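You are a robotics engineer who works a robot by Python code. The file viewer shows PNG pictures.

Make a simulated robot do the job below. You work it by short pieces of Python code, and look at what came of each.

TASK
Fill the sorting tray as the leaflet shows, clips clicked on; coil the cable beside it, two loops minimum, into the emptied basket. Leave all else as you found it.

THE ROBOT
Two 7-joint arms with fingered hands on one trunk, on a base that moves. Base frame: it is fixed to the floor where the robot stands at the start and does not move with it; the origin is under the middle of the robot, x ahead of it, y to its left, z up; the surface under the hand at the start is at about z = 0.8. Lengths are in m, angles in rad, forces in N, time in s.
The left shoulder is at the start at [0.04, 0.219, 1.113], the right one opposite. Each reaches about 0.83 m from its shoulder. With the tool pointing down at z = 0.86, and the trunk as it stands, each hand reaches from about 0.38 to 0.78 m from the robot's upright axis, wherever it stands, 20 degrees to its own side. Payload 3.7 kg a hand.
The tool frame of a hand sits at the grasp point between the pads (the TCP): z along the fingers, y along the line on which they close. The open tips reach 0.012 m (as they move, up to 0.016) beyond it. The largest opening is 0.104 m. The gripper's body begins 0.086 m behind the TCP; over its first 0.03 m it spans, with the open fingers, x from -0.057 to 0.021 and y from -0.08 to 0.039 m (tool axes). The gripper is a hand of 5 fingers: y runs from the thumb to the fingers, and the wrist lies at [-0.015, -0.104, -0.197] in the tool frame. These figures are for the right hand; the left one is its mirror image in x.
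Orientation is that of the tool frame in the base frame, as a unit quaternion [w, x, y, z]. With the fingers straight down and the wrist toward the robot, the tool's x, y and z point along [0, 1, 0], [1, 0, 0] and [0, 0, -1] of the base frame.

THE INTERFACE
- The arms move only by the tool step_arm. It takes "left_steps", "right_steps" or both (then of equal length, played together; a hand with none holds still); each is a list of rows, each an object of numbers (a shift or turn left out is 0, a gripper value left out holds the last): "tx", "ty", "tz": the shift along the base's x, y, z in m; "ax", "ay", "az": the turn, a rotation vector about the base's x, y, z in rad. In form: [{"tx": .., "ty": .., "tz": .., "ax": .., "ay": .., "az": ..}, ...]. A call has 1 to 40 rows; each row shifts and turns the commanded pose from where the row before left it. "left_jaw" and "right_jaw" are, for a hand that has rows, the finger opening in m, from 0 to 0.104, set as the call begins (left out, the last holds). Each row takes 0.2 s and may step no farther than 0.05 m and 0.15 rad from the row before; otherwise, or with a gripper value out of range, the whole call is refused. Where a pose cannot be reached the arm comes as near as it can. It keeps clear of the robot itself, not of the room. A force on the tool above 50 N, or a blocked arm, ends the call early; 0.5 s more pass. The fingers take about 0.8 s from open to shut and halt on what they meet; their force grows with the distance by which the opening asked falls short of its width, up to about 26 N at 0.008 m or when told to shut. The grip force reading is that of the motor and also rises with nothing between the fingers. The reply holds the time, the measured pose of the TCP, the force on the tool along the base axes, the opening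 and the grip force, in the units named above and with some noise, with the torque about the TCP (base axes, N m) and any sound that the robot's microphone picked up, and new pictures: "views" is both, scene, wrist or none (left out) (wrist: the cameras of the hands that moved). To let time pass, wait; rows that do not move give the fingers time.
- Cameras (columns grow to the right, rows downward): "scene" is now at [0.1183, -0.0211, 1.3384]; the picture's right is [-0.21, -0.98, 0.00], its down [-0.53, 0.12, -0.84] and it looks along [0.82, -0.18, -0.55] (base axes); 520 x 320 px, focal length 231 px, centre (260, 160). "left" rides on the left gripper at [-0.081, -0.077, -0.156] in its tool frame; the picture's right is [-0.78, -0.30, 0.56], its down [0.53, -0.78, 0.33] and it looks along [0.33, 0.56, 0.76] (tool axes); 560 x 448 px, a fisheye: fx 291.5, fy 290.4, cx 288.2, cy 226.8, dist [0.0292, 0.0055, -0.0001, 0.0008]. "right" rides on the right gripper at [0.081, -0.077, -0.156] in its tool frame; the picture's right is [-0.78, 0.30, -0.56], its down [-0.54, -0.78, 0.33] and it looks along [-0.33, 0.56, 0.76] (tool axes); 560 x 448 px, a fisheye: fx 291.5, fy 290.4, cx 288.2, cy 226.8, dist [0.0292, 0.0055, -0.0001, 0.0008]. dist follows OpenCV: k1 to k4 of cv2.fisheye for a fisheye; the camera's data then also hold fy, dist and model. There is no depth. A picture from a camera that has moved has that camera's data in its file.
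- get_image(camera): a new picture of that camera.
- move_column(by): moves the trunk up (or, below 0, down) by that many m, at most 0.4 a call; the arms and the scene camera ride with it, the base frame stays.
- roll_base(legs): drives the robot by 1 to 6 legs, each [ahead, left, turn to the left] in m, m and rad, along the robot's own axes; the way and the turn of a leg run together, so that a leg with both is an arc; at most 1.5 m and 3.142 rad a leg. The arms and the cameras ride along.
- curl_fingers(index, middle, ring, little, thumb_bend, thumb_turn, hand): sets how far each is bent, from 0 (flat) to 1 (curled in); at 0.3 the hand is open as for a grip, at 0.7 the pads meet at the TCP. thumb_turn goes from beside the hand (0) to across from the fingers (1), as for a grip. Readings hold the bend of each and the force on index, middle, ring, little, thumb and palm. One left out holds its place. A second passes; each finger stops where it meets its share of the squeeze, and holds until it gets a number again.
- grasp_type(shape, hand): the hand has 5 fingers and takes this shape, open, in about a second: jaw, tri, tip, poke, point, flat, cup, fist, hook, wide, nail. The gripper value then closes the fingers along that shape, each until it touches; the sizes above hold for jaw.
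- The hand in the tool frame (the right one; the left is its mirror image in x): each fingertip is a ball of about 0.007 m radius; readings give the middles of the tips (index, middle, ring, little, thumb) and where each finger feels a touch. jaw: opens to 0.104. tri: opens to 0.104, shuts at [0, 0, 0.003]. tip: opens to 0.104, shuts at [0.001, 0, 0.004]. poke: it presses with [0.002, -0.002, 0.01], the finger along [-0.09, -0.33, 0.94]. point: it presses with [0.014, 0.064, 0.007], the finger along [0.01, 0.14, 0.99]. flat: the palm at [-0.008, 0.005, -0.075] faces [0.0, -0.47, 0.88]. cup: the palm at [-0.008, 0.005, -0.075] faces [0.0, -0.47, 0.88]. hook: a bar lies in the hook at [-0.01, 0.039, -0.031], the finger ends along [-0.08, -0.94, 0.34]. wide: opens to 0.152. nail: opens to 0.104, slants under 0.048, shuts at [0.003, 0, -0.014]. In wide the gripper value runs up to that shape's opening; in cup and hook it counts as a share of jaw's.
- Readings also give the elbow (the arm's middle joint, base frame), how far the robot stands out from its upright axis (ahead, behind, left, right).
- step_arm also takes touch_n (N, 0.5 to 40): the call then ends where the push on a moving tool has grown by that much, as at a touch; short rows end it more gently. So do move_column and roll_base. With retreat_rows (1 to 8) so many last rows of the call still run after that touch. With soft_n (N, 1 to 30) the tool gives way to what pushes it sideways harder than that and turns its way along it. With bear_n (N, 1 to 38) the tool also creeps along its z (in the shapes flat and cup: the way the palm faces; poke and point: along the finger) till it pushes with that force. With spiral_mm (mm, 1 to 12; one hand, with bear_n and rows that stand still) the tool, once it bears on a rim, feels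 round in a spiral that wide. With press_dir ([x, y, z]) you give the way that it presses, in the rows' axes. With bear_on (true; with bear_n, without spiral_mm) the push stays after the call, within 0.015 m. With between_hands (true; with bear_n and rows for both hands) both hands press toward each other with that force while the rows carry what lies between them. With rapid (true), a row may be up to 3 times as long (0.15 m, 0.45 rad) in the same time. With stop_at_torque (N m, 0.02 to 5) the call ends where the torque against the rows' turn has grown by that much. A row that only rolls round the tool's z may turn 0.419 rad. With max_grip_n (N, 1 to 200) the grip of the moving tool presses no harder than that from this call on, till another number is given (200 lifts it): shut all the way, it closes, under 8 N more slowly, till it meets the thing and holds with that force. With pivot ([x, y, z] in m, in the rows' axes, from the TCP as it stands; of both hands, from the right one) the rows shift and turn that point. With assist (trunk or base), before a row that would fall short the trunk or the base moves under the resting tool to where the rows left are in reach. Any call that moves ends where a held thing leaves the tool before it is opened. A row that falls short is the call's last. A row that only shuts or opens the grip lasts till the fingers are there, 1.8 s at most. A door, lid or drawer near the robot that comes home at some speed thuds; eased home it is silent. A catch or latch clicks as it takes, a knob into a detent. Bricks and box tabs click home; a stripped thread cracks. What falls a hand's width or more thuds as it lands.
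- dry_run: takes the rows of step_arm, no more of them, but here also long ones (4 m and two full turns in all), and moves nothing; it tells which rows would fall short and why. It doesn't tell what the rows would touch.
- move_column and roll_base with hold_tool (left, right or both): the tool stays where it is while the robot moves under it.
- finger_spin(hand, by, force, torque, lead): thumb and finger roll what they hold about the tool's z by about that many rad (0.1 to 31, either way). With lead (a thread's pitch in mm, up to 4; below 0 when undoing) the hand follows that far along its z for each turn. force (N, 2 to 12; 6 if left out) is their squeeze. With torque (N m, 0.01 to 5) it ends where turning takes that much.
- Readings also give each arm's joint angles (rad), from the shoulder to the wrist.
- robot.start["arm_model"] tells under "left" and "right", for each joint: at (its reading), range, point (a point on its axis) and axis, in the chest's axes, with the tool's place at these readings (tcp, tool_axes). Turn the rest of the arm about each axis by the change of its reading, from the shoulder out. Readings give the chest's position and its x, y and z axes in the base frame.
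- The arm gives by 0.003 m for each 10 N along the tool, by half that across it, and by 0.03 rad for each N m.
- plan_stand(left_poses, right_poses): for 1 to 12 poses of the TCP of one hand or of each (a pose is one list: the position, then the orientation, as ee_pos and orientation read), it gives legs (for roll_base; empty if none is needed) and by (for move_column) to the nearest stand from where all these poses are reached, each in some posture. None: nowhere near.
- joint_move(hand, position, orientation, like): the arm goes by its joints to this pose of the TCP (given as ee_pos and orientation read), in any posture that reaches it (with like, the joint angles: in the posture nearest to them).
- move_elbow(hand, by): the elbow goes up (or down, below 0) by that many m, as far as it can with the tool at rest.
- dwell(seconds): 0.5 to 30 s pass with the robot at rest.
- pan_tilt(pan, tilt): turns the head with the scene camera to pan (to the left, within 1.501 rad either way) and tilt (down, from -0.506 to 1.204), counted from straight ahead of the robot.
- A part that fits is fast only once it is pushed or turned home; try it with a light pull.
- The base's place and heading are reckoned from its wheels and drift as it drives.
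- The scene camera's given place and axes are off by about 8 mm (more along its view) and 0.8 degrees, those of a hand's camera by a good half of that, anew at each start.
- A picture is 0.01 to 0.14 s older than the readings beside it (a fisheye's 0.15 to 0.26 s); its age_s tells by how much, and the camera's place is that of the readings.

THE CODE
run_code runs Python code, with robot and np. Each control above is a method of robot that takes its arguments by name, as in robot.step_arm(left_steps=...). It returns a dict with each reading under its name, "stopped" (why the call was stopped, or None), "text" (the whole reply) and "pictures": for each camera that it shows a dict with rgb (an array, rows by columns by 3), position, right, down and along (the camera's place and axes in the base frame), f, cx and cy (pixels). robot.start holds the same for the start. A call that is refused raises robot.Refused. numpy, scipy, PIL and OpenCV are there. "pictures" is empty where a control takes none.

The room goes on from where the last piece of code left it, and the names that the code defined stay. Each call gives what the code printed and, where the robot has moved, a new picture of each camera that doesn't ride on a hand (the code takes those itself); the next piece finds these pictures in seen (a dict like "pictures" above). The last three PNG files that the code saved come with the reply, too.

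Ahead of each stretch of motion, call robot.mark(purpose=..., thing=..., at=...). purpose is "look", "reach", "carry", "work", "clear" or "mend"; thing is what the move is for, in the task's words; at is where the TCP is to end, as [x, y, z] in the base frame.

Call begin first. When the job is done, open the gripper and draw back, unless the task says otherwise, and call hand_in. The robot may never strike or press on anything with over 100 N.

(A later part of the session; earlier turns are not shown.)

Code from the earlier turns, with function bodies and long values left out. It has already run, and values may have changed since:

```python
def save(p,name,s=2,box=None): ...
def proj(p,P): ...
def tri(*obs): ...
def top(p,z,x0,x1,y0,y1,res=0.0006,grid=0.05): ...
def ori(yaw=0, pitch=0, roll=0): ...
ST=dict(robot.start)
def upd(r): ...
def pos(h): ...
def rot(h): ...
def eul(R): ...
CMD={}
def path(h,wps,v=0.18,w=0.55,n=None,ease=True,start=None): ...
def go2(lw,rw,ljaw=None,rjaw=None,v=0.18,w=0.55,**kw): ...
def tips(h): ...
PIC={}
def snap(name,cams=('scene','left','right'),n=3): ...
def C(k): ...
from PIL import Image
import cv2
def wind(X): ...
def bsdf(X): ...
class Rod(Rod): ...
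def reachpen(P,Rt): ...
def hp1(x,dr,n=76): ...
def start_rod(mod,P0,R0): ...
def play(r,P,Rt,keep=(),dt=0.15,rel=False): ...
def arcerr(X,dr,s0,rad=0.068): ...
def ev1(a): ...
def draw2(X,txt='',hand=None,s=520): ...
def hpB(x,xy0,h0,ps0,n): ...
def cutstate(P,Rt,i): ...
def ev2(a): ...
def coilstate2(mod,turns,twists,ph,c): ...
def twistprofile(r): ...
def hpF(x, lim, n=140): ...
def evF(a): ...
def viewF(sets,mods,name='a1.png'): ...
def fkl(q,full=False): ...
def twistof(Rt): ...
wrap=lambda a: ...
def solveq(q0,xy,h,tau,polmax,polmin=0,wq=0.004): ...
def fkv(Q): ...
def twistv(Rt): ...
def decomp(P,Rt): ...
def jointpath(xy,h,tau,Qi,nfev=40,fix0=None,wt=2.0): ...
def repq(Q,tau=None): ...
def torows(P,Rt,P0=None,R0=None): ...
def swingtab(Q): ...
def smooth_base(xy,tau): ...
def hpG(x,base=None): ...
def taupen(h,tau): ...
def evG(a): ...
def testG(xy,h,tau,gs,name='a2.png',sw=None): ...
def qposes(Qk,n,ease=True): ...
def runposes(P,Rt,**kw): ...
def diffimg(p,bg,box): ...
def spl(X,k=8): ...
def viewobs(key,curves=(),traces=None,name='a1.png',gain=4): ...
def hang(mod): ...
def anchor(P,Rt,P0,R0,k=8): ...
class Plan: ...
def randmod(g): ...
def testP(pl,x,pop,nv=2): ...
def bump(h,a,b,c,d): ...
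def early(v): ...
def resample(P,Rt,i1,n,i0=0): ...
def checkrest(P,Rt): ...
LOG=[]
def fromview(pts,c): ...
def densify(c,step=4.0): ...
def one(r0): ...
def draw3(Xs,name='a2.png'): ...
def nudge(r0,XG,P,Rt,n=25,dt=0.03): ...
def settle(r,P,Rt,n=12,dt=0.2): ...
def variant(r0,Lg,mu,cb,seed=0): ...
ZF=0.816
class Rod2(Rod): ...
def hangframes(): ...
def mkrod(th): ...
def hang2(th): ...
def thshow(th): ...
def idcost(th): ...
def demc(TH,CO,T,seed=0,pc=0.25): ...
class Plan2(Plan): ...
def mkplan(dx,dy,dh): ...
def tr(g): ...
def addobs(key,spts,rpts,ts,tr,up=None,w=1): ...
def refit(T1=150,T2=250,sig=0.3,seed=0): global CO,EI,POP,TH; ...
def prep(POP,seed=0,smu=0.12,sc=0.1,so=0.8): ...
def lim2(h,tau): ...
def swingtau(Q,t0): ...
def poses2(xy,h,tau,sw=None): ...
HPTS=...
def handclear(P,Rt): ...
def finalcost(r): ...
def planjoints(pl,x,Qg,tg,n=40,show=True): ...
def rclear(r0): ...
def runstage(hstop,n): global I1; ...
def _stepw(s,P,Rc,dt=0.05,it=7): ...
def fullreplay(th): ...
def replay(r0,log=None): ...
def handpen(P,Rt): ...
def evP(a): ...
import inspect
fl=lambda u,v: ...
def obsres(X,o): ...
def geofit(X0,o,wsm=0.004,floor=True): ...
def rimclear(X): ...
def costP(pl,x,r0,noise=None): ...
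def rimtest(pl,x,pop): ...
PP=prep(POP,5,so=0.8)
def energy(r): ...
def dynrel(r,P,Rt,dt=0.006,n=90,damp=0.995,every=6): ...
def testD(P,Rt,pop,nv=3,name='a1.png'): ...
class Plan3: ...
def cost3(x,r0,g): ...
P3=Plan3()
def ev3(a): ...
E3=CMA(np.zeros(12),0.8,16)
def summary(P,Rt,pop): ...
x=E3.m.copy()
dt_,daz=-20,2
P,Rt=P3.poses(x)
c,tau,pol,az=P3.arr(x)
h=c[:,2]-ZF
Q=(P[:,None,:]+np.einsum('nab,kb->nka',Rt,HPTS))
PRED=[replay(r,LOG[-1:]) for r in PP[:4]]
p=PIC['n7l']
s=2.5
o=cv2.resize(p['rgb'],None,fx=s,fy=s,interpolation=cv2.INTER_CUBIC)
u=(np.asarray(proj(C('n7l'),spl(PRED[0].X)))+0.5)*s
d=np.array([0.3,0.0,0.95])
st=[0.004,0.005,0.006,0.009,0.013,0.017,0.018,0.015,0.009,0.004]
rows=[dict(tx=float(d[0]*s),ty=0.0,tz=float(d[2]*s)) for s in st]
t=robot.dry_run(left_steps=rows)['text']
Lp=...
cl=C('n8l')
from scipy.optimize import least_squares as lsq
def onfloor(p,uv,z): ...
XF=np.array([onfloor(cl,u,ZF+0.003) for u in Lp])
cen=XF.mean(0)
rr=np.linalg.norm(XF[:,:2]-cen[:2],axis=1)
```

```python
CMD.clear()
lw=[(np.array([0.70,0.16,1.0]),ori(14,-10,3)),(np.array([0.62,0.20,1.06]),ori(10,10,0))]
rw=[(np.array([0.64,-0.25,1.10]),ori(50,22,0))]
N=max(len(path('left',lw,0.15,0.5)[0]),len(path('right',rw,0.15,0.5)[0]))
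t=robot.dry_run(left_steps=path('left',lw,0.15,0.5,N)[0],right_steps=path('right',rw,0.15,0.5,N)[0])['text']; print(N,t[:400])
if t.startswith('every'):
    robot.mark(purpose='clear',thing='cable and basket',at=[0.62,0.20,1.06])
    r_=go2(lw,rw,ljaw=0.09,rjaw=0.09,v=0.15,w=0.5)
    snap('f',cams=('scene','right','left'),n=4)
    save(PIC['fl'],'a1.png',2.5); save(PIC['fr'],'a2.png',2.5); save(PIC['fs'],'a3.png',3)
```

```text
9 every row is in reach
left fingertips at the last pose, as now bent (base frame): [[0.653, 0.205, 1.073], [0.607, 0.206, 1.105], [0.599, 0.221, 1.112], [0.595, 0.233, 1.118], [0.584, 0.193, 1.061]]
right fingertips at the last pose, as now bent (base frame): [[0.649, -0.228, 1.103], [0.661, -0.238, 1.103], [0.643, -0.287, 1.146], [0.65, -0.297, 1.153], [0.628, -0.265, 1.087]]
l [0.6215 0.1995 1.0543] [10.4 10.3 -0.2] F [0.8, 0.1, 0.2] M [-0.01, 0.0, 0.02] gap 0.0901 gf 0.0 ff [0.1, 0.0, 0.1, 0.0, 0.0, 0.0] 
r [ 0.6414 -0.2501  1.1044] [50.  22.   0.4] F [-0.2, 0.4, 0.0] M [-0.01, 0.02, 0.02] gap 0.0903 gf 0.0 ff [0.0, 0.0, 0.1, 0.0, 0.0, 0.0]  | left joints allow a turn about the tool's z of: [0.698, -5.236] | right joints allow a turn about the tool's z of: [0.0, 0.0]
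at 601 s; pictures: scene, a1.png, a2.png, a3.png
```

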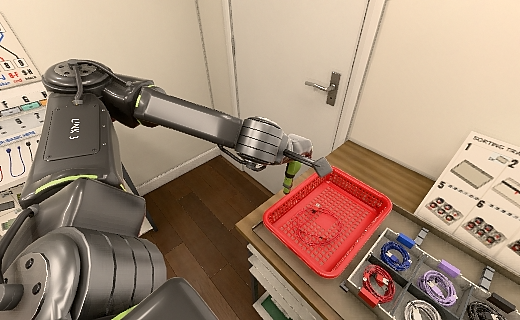

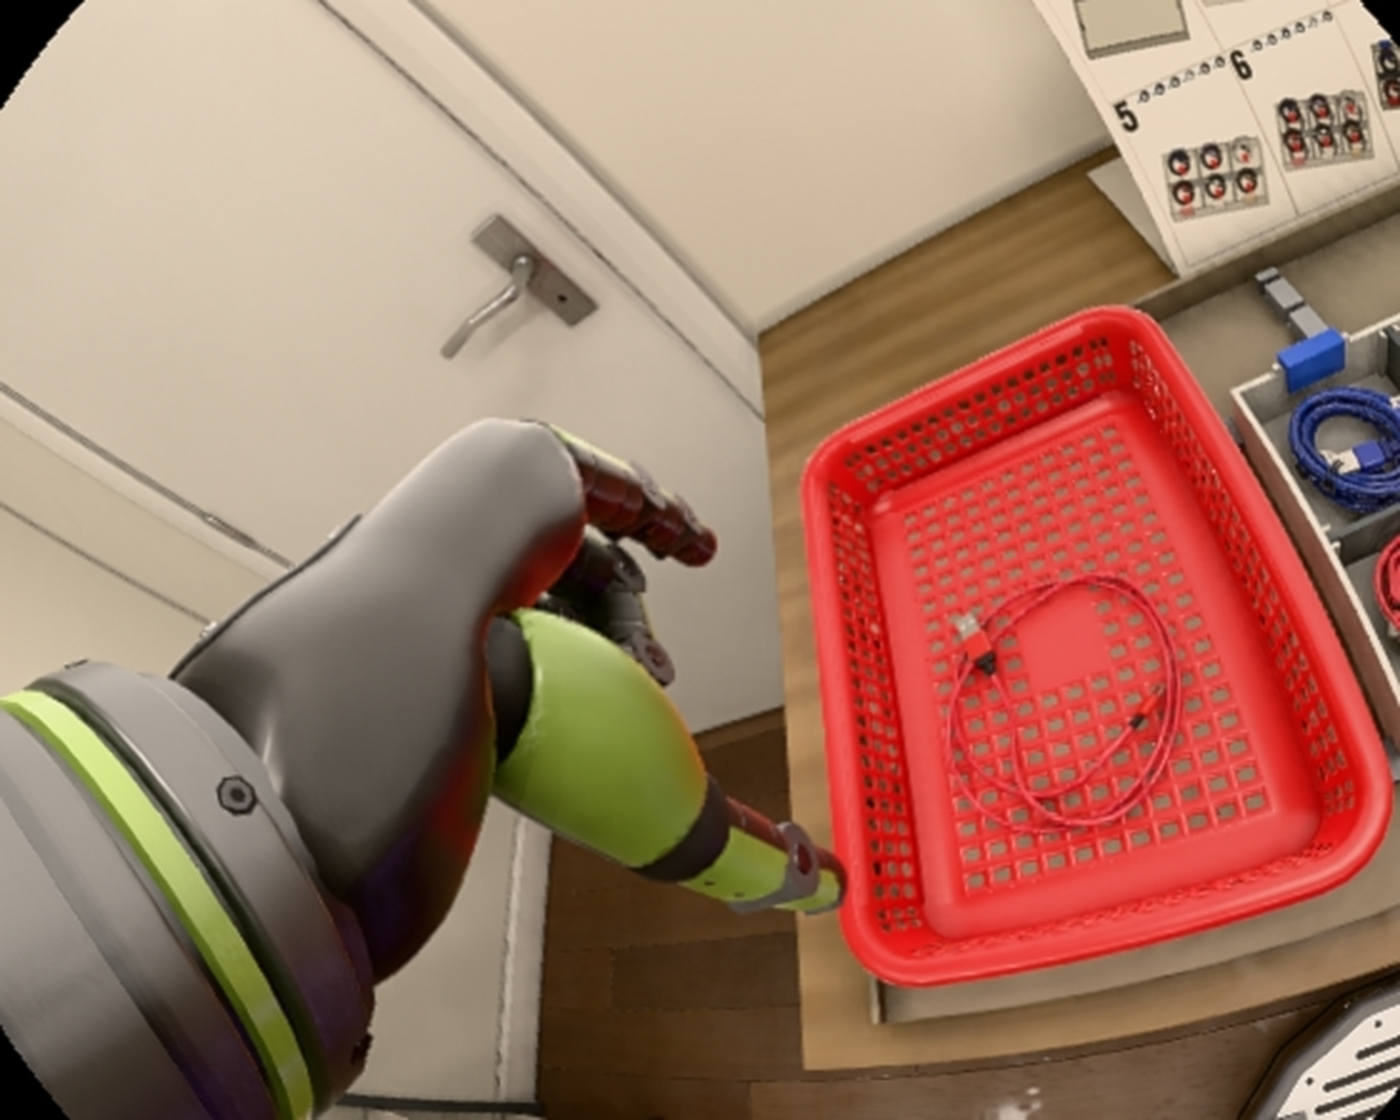

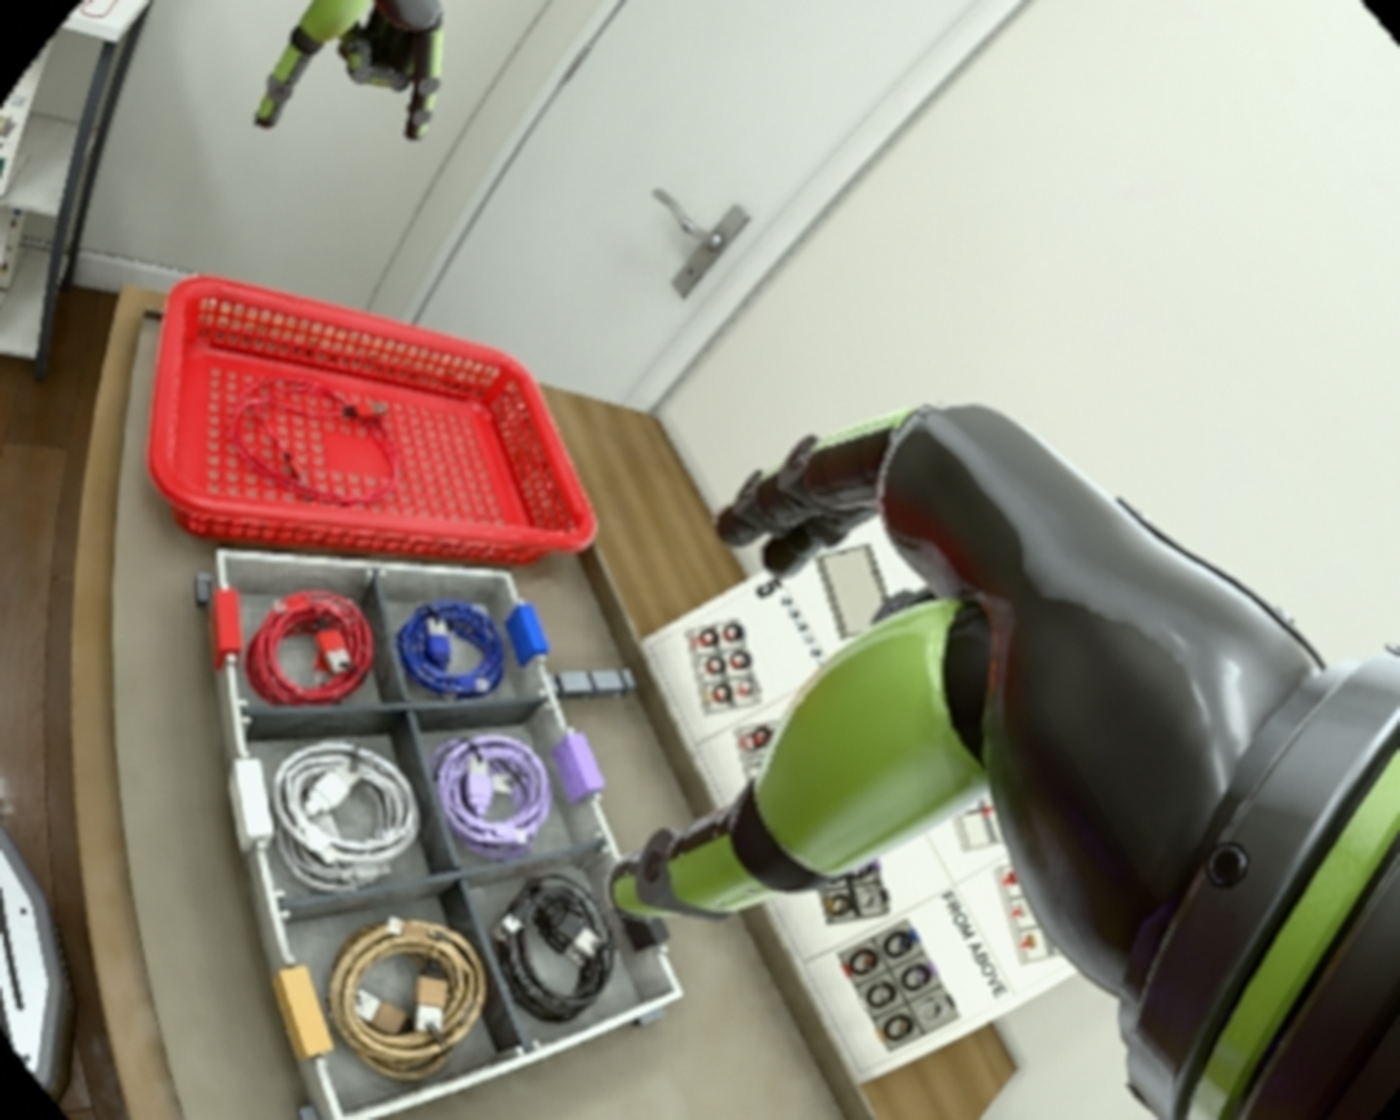

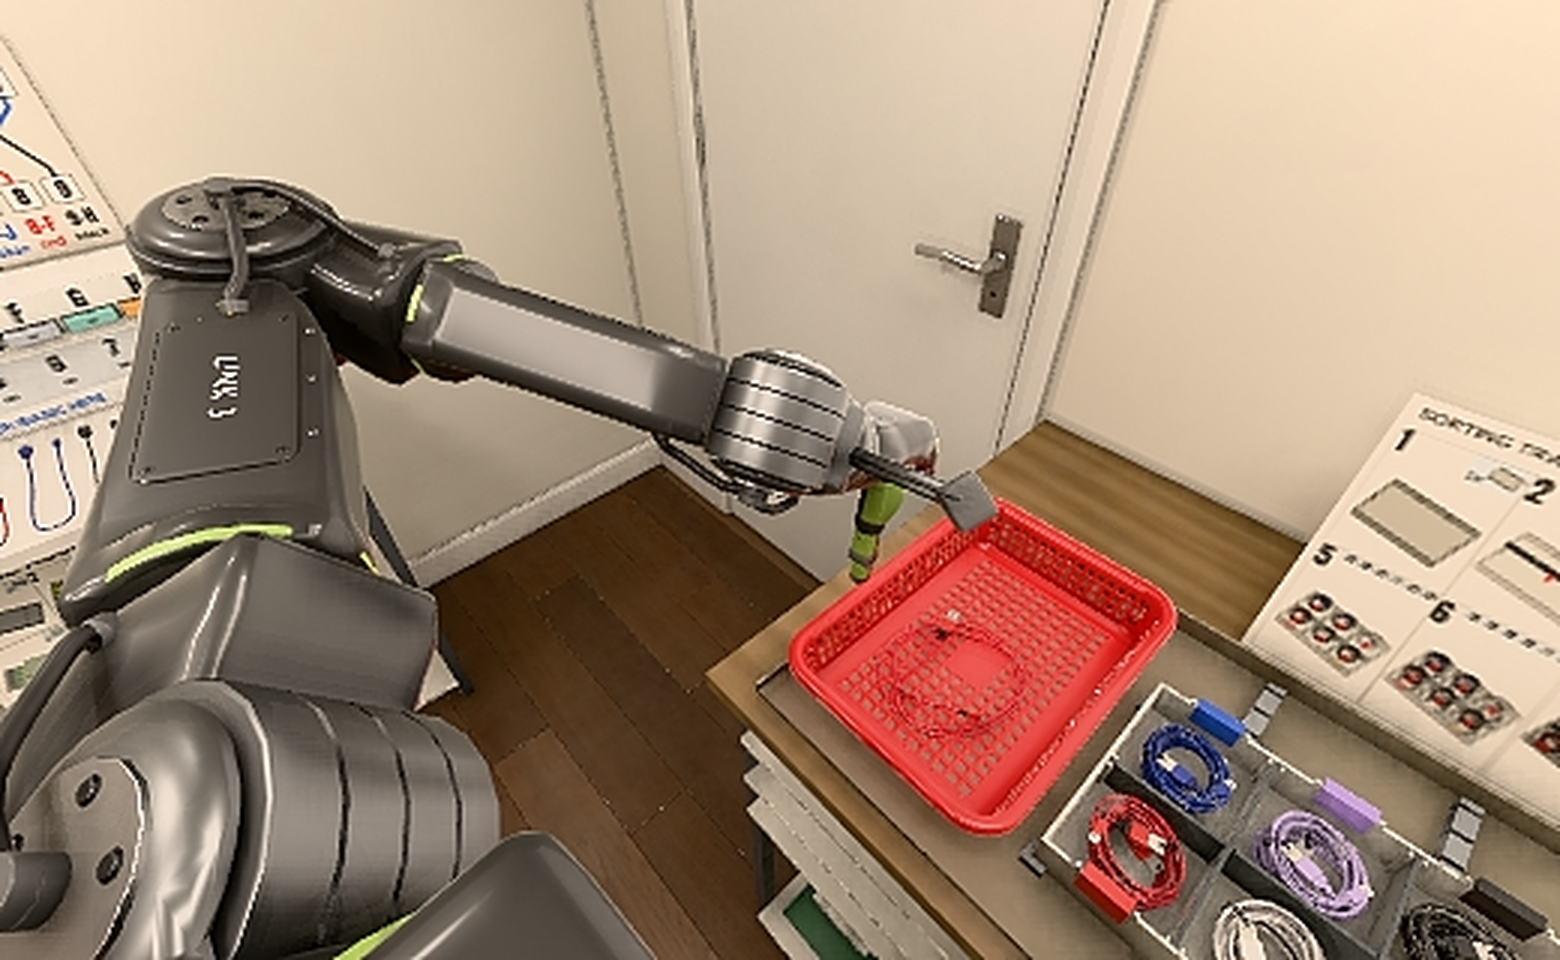

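```python
upd(robot.dwell(seconds=6))
snap('g',cams=('scene','right','left'),n=4)
def crop(p,b,s): return cv2.resize(p['rgb'][b[1]:b[3],b[0]:b[2]],None,fx=s,fy=s,interpolation=cv2.INTER_CUBIC)
b=(350,210,500,350); A=crop(PIC['fl'],b,5); B=crop(PIC['gl'],b,5)
Image.fromarray(np.hstack([A,B])).save('a1.png')
print('mean diff',np.abs(A.astype(float)-B).mean())
S=onfloor(C('gl'),np.array([1020,1102])/2.5,0.0); print('spot',S)
ims=[crop(PIC['gl'],(370,398,450,448),6)[:300,:480]]; names=[]
for k,p in PIC.items():
    try:
        pc=C(k); v=S-np.array(pc['position'])
        if v@np.array(pc['along'])<0.4*np.linalg.norm(v): continue
        u=np.asarray(proj(pc,np.array([S])))[0].astype(int); H_,W_=p['rgb'].shape[:2]
        if 40<=u[0]<W_-40 and 25<=u[1]<H_-25: ims.append(crop(p,(u[0]-40,u[1]-25,u[0]+40,u[1]+25),6).copy()); cv2.putText(ims[-1],k,(4,20),0,0.7,(0,255,255),2); names.append(k)
    except Exception as e: pass
print(names); ims=ims[:16]; ims+=[ims[0]*0]*(-len(ims)%4)
Image.fromarray(np.vstack([np.hstack(ims[i:i+4]) for i in range(0,len(ims),4)])).save('a2.png')
```

```text
mean diff 4.998426031746032
spot [0.39428006 0.44913406 0.        ]
['0l', '1r', '2l', '2r', '3l', '3r', '4r', '5r', '6l', '8r', '9r', '24r', '25r', 'a0r', 'a1r', 'b0r', 'b1l', 'b2l', 'c0l', 'e0l', 'e0r', 'f0r', 'g0l', 'h0l', 'h0r', 'j0r', 'j2l', 'k0l', 'm4r', 'bgr', 'n0r', 'n1r', 'n2r', 'n3r', 'n4r', 'n4l', 'n5r', 'n6r', 'n6l', 'n7r', 'n7l', 'n8r', 'n8l']
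at 607 s; pictures: scene, a1.png, a2.png
```

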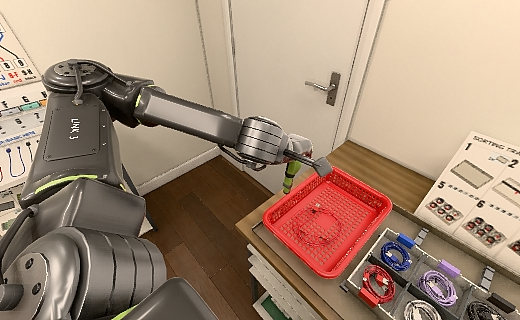

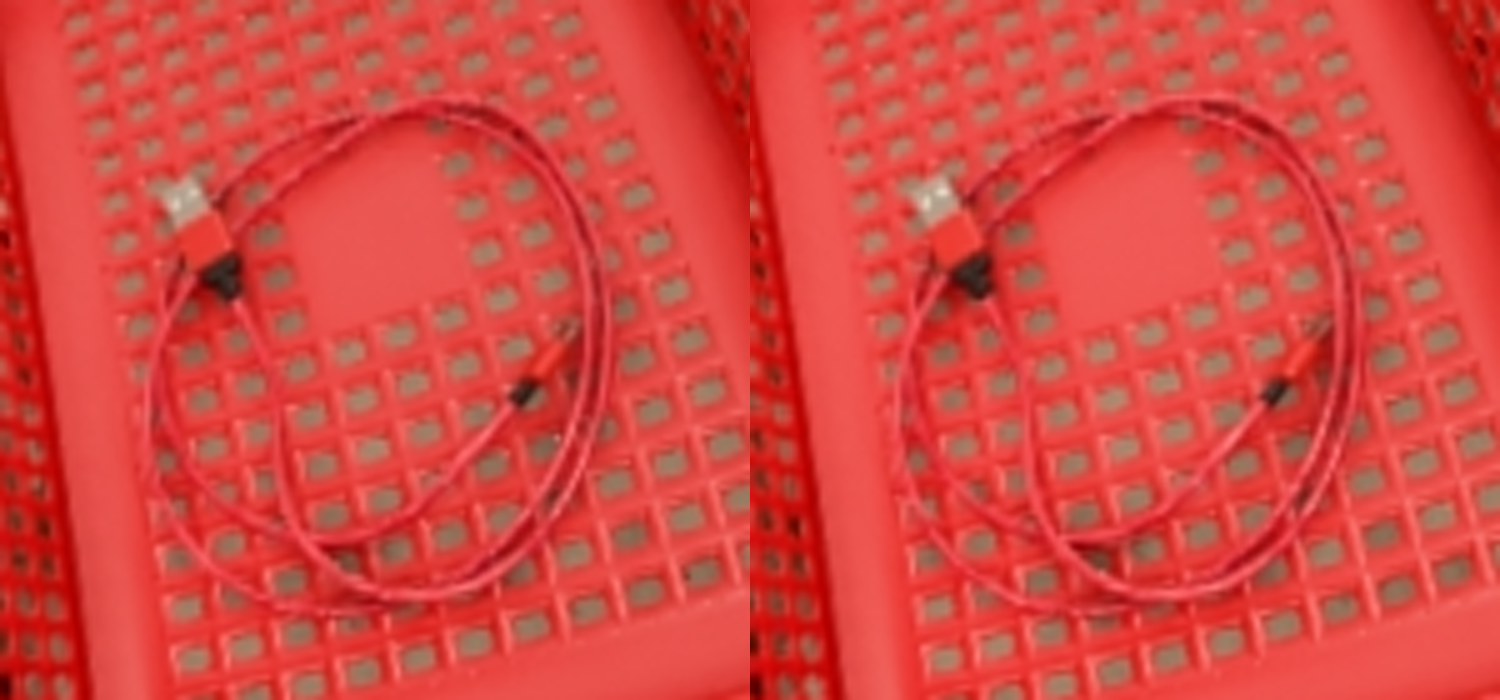

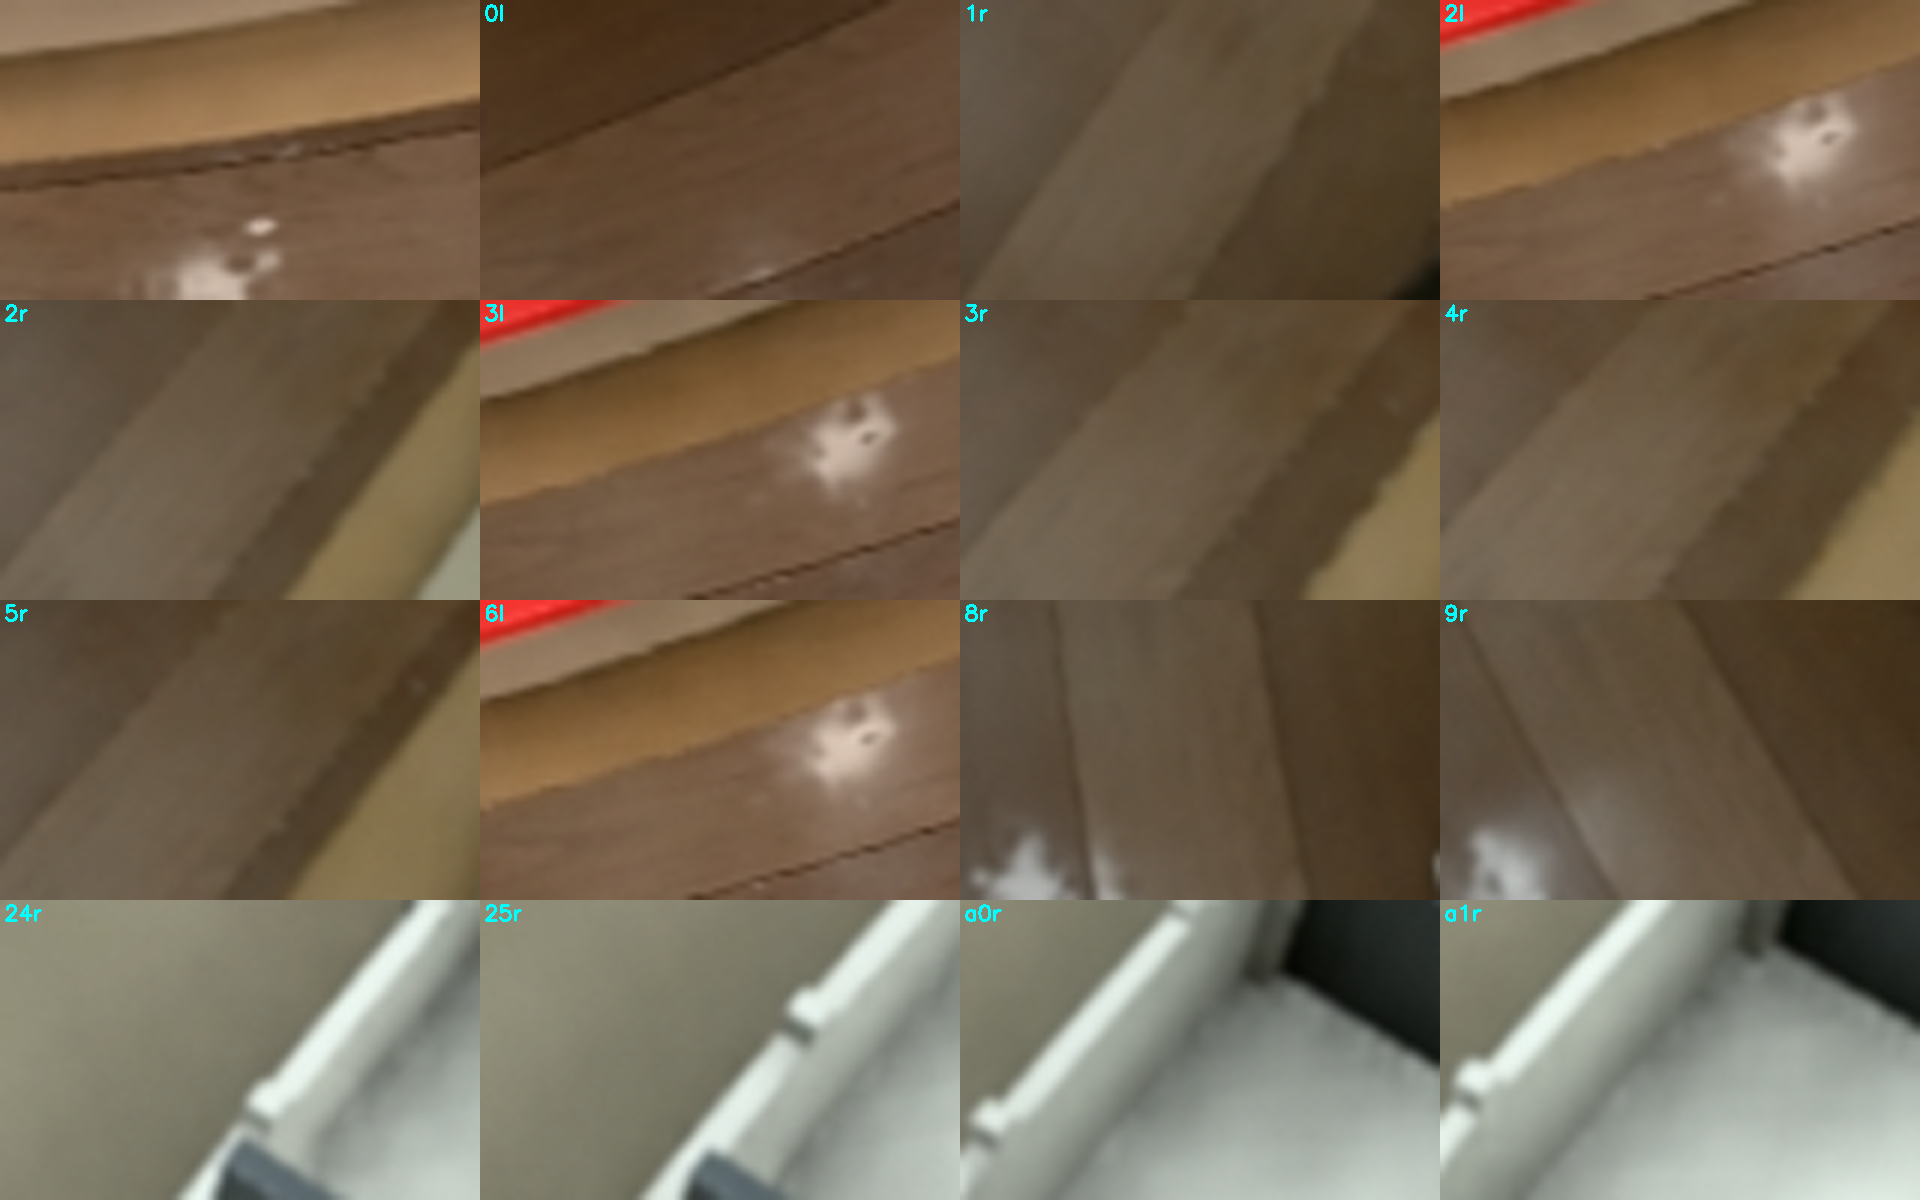

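Request:
hand_in()

```text
Handed in.
```

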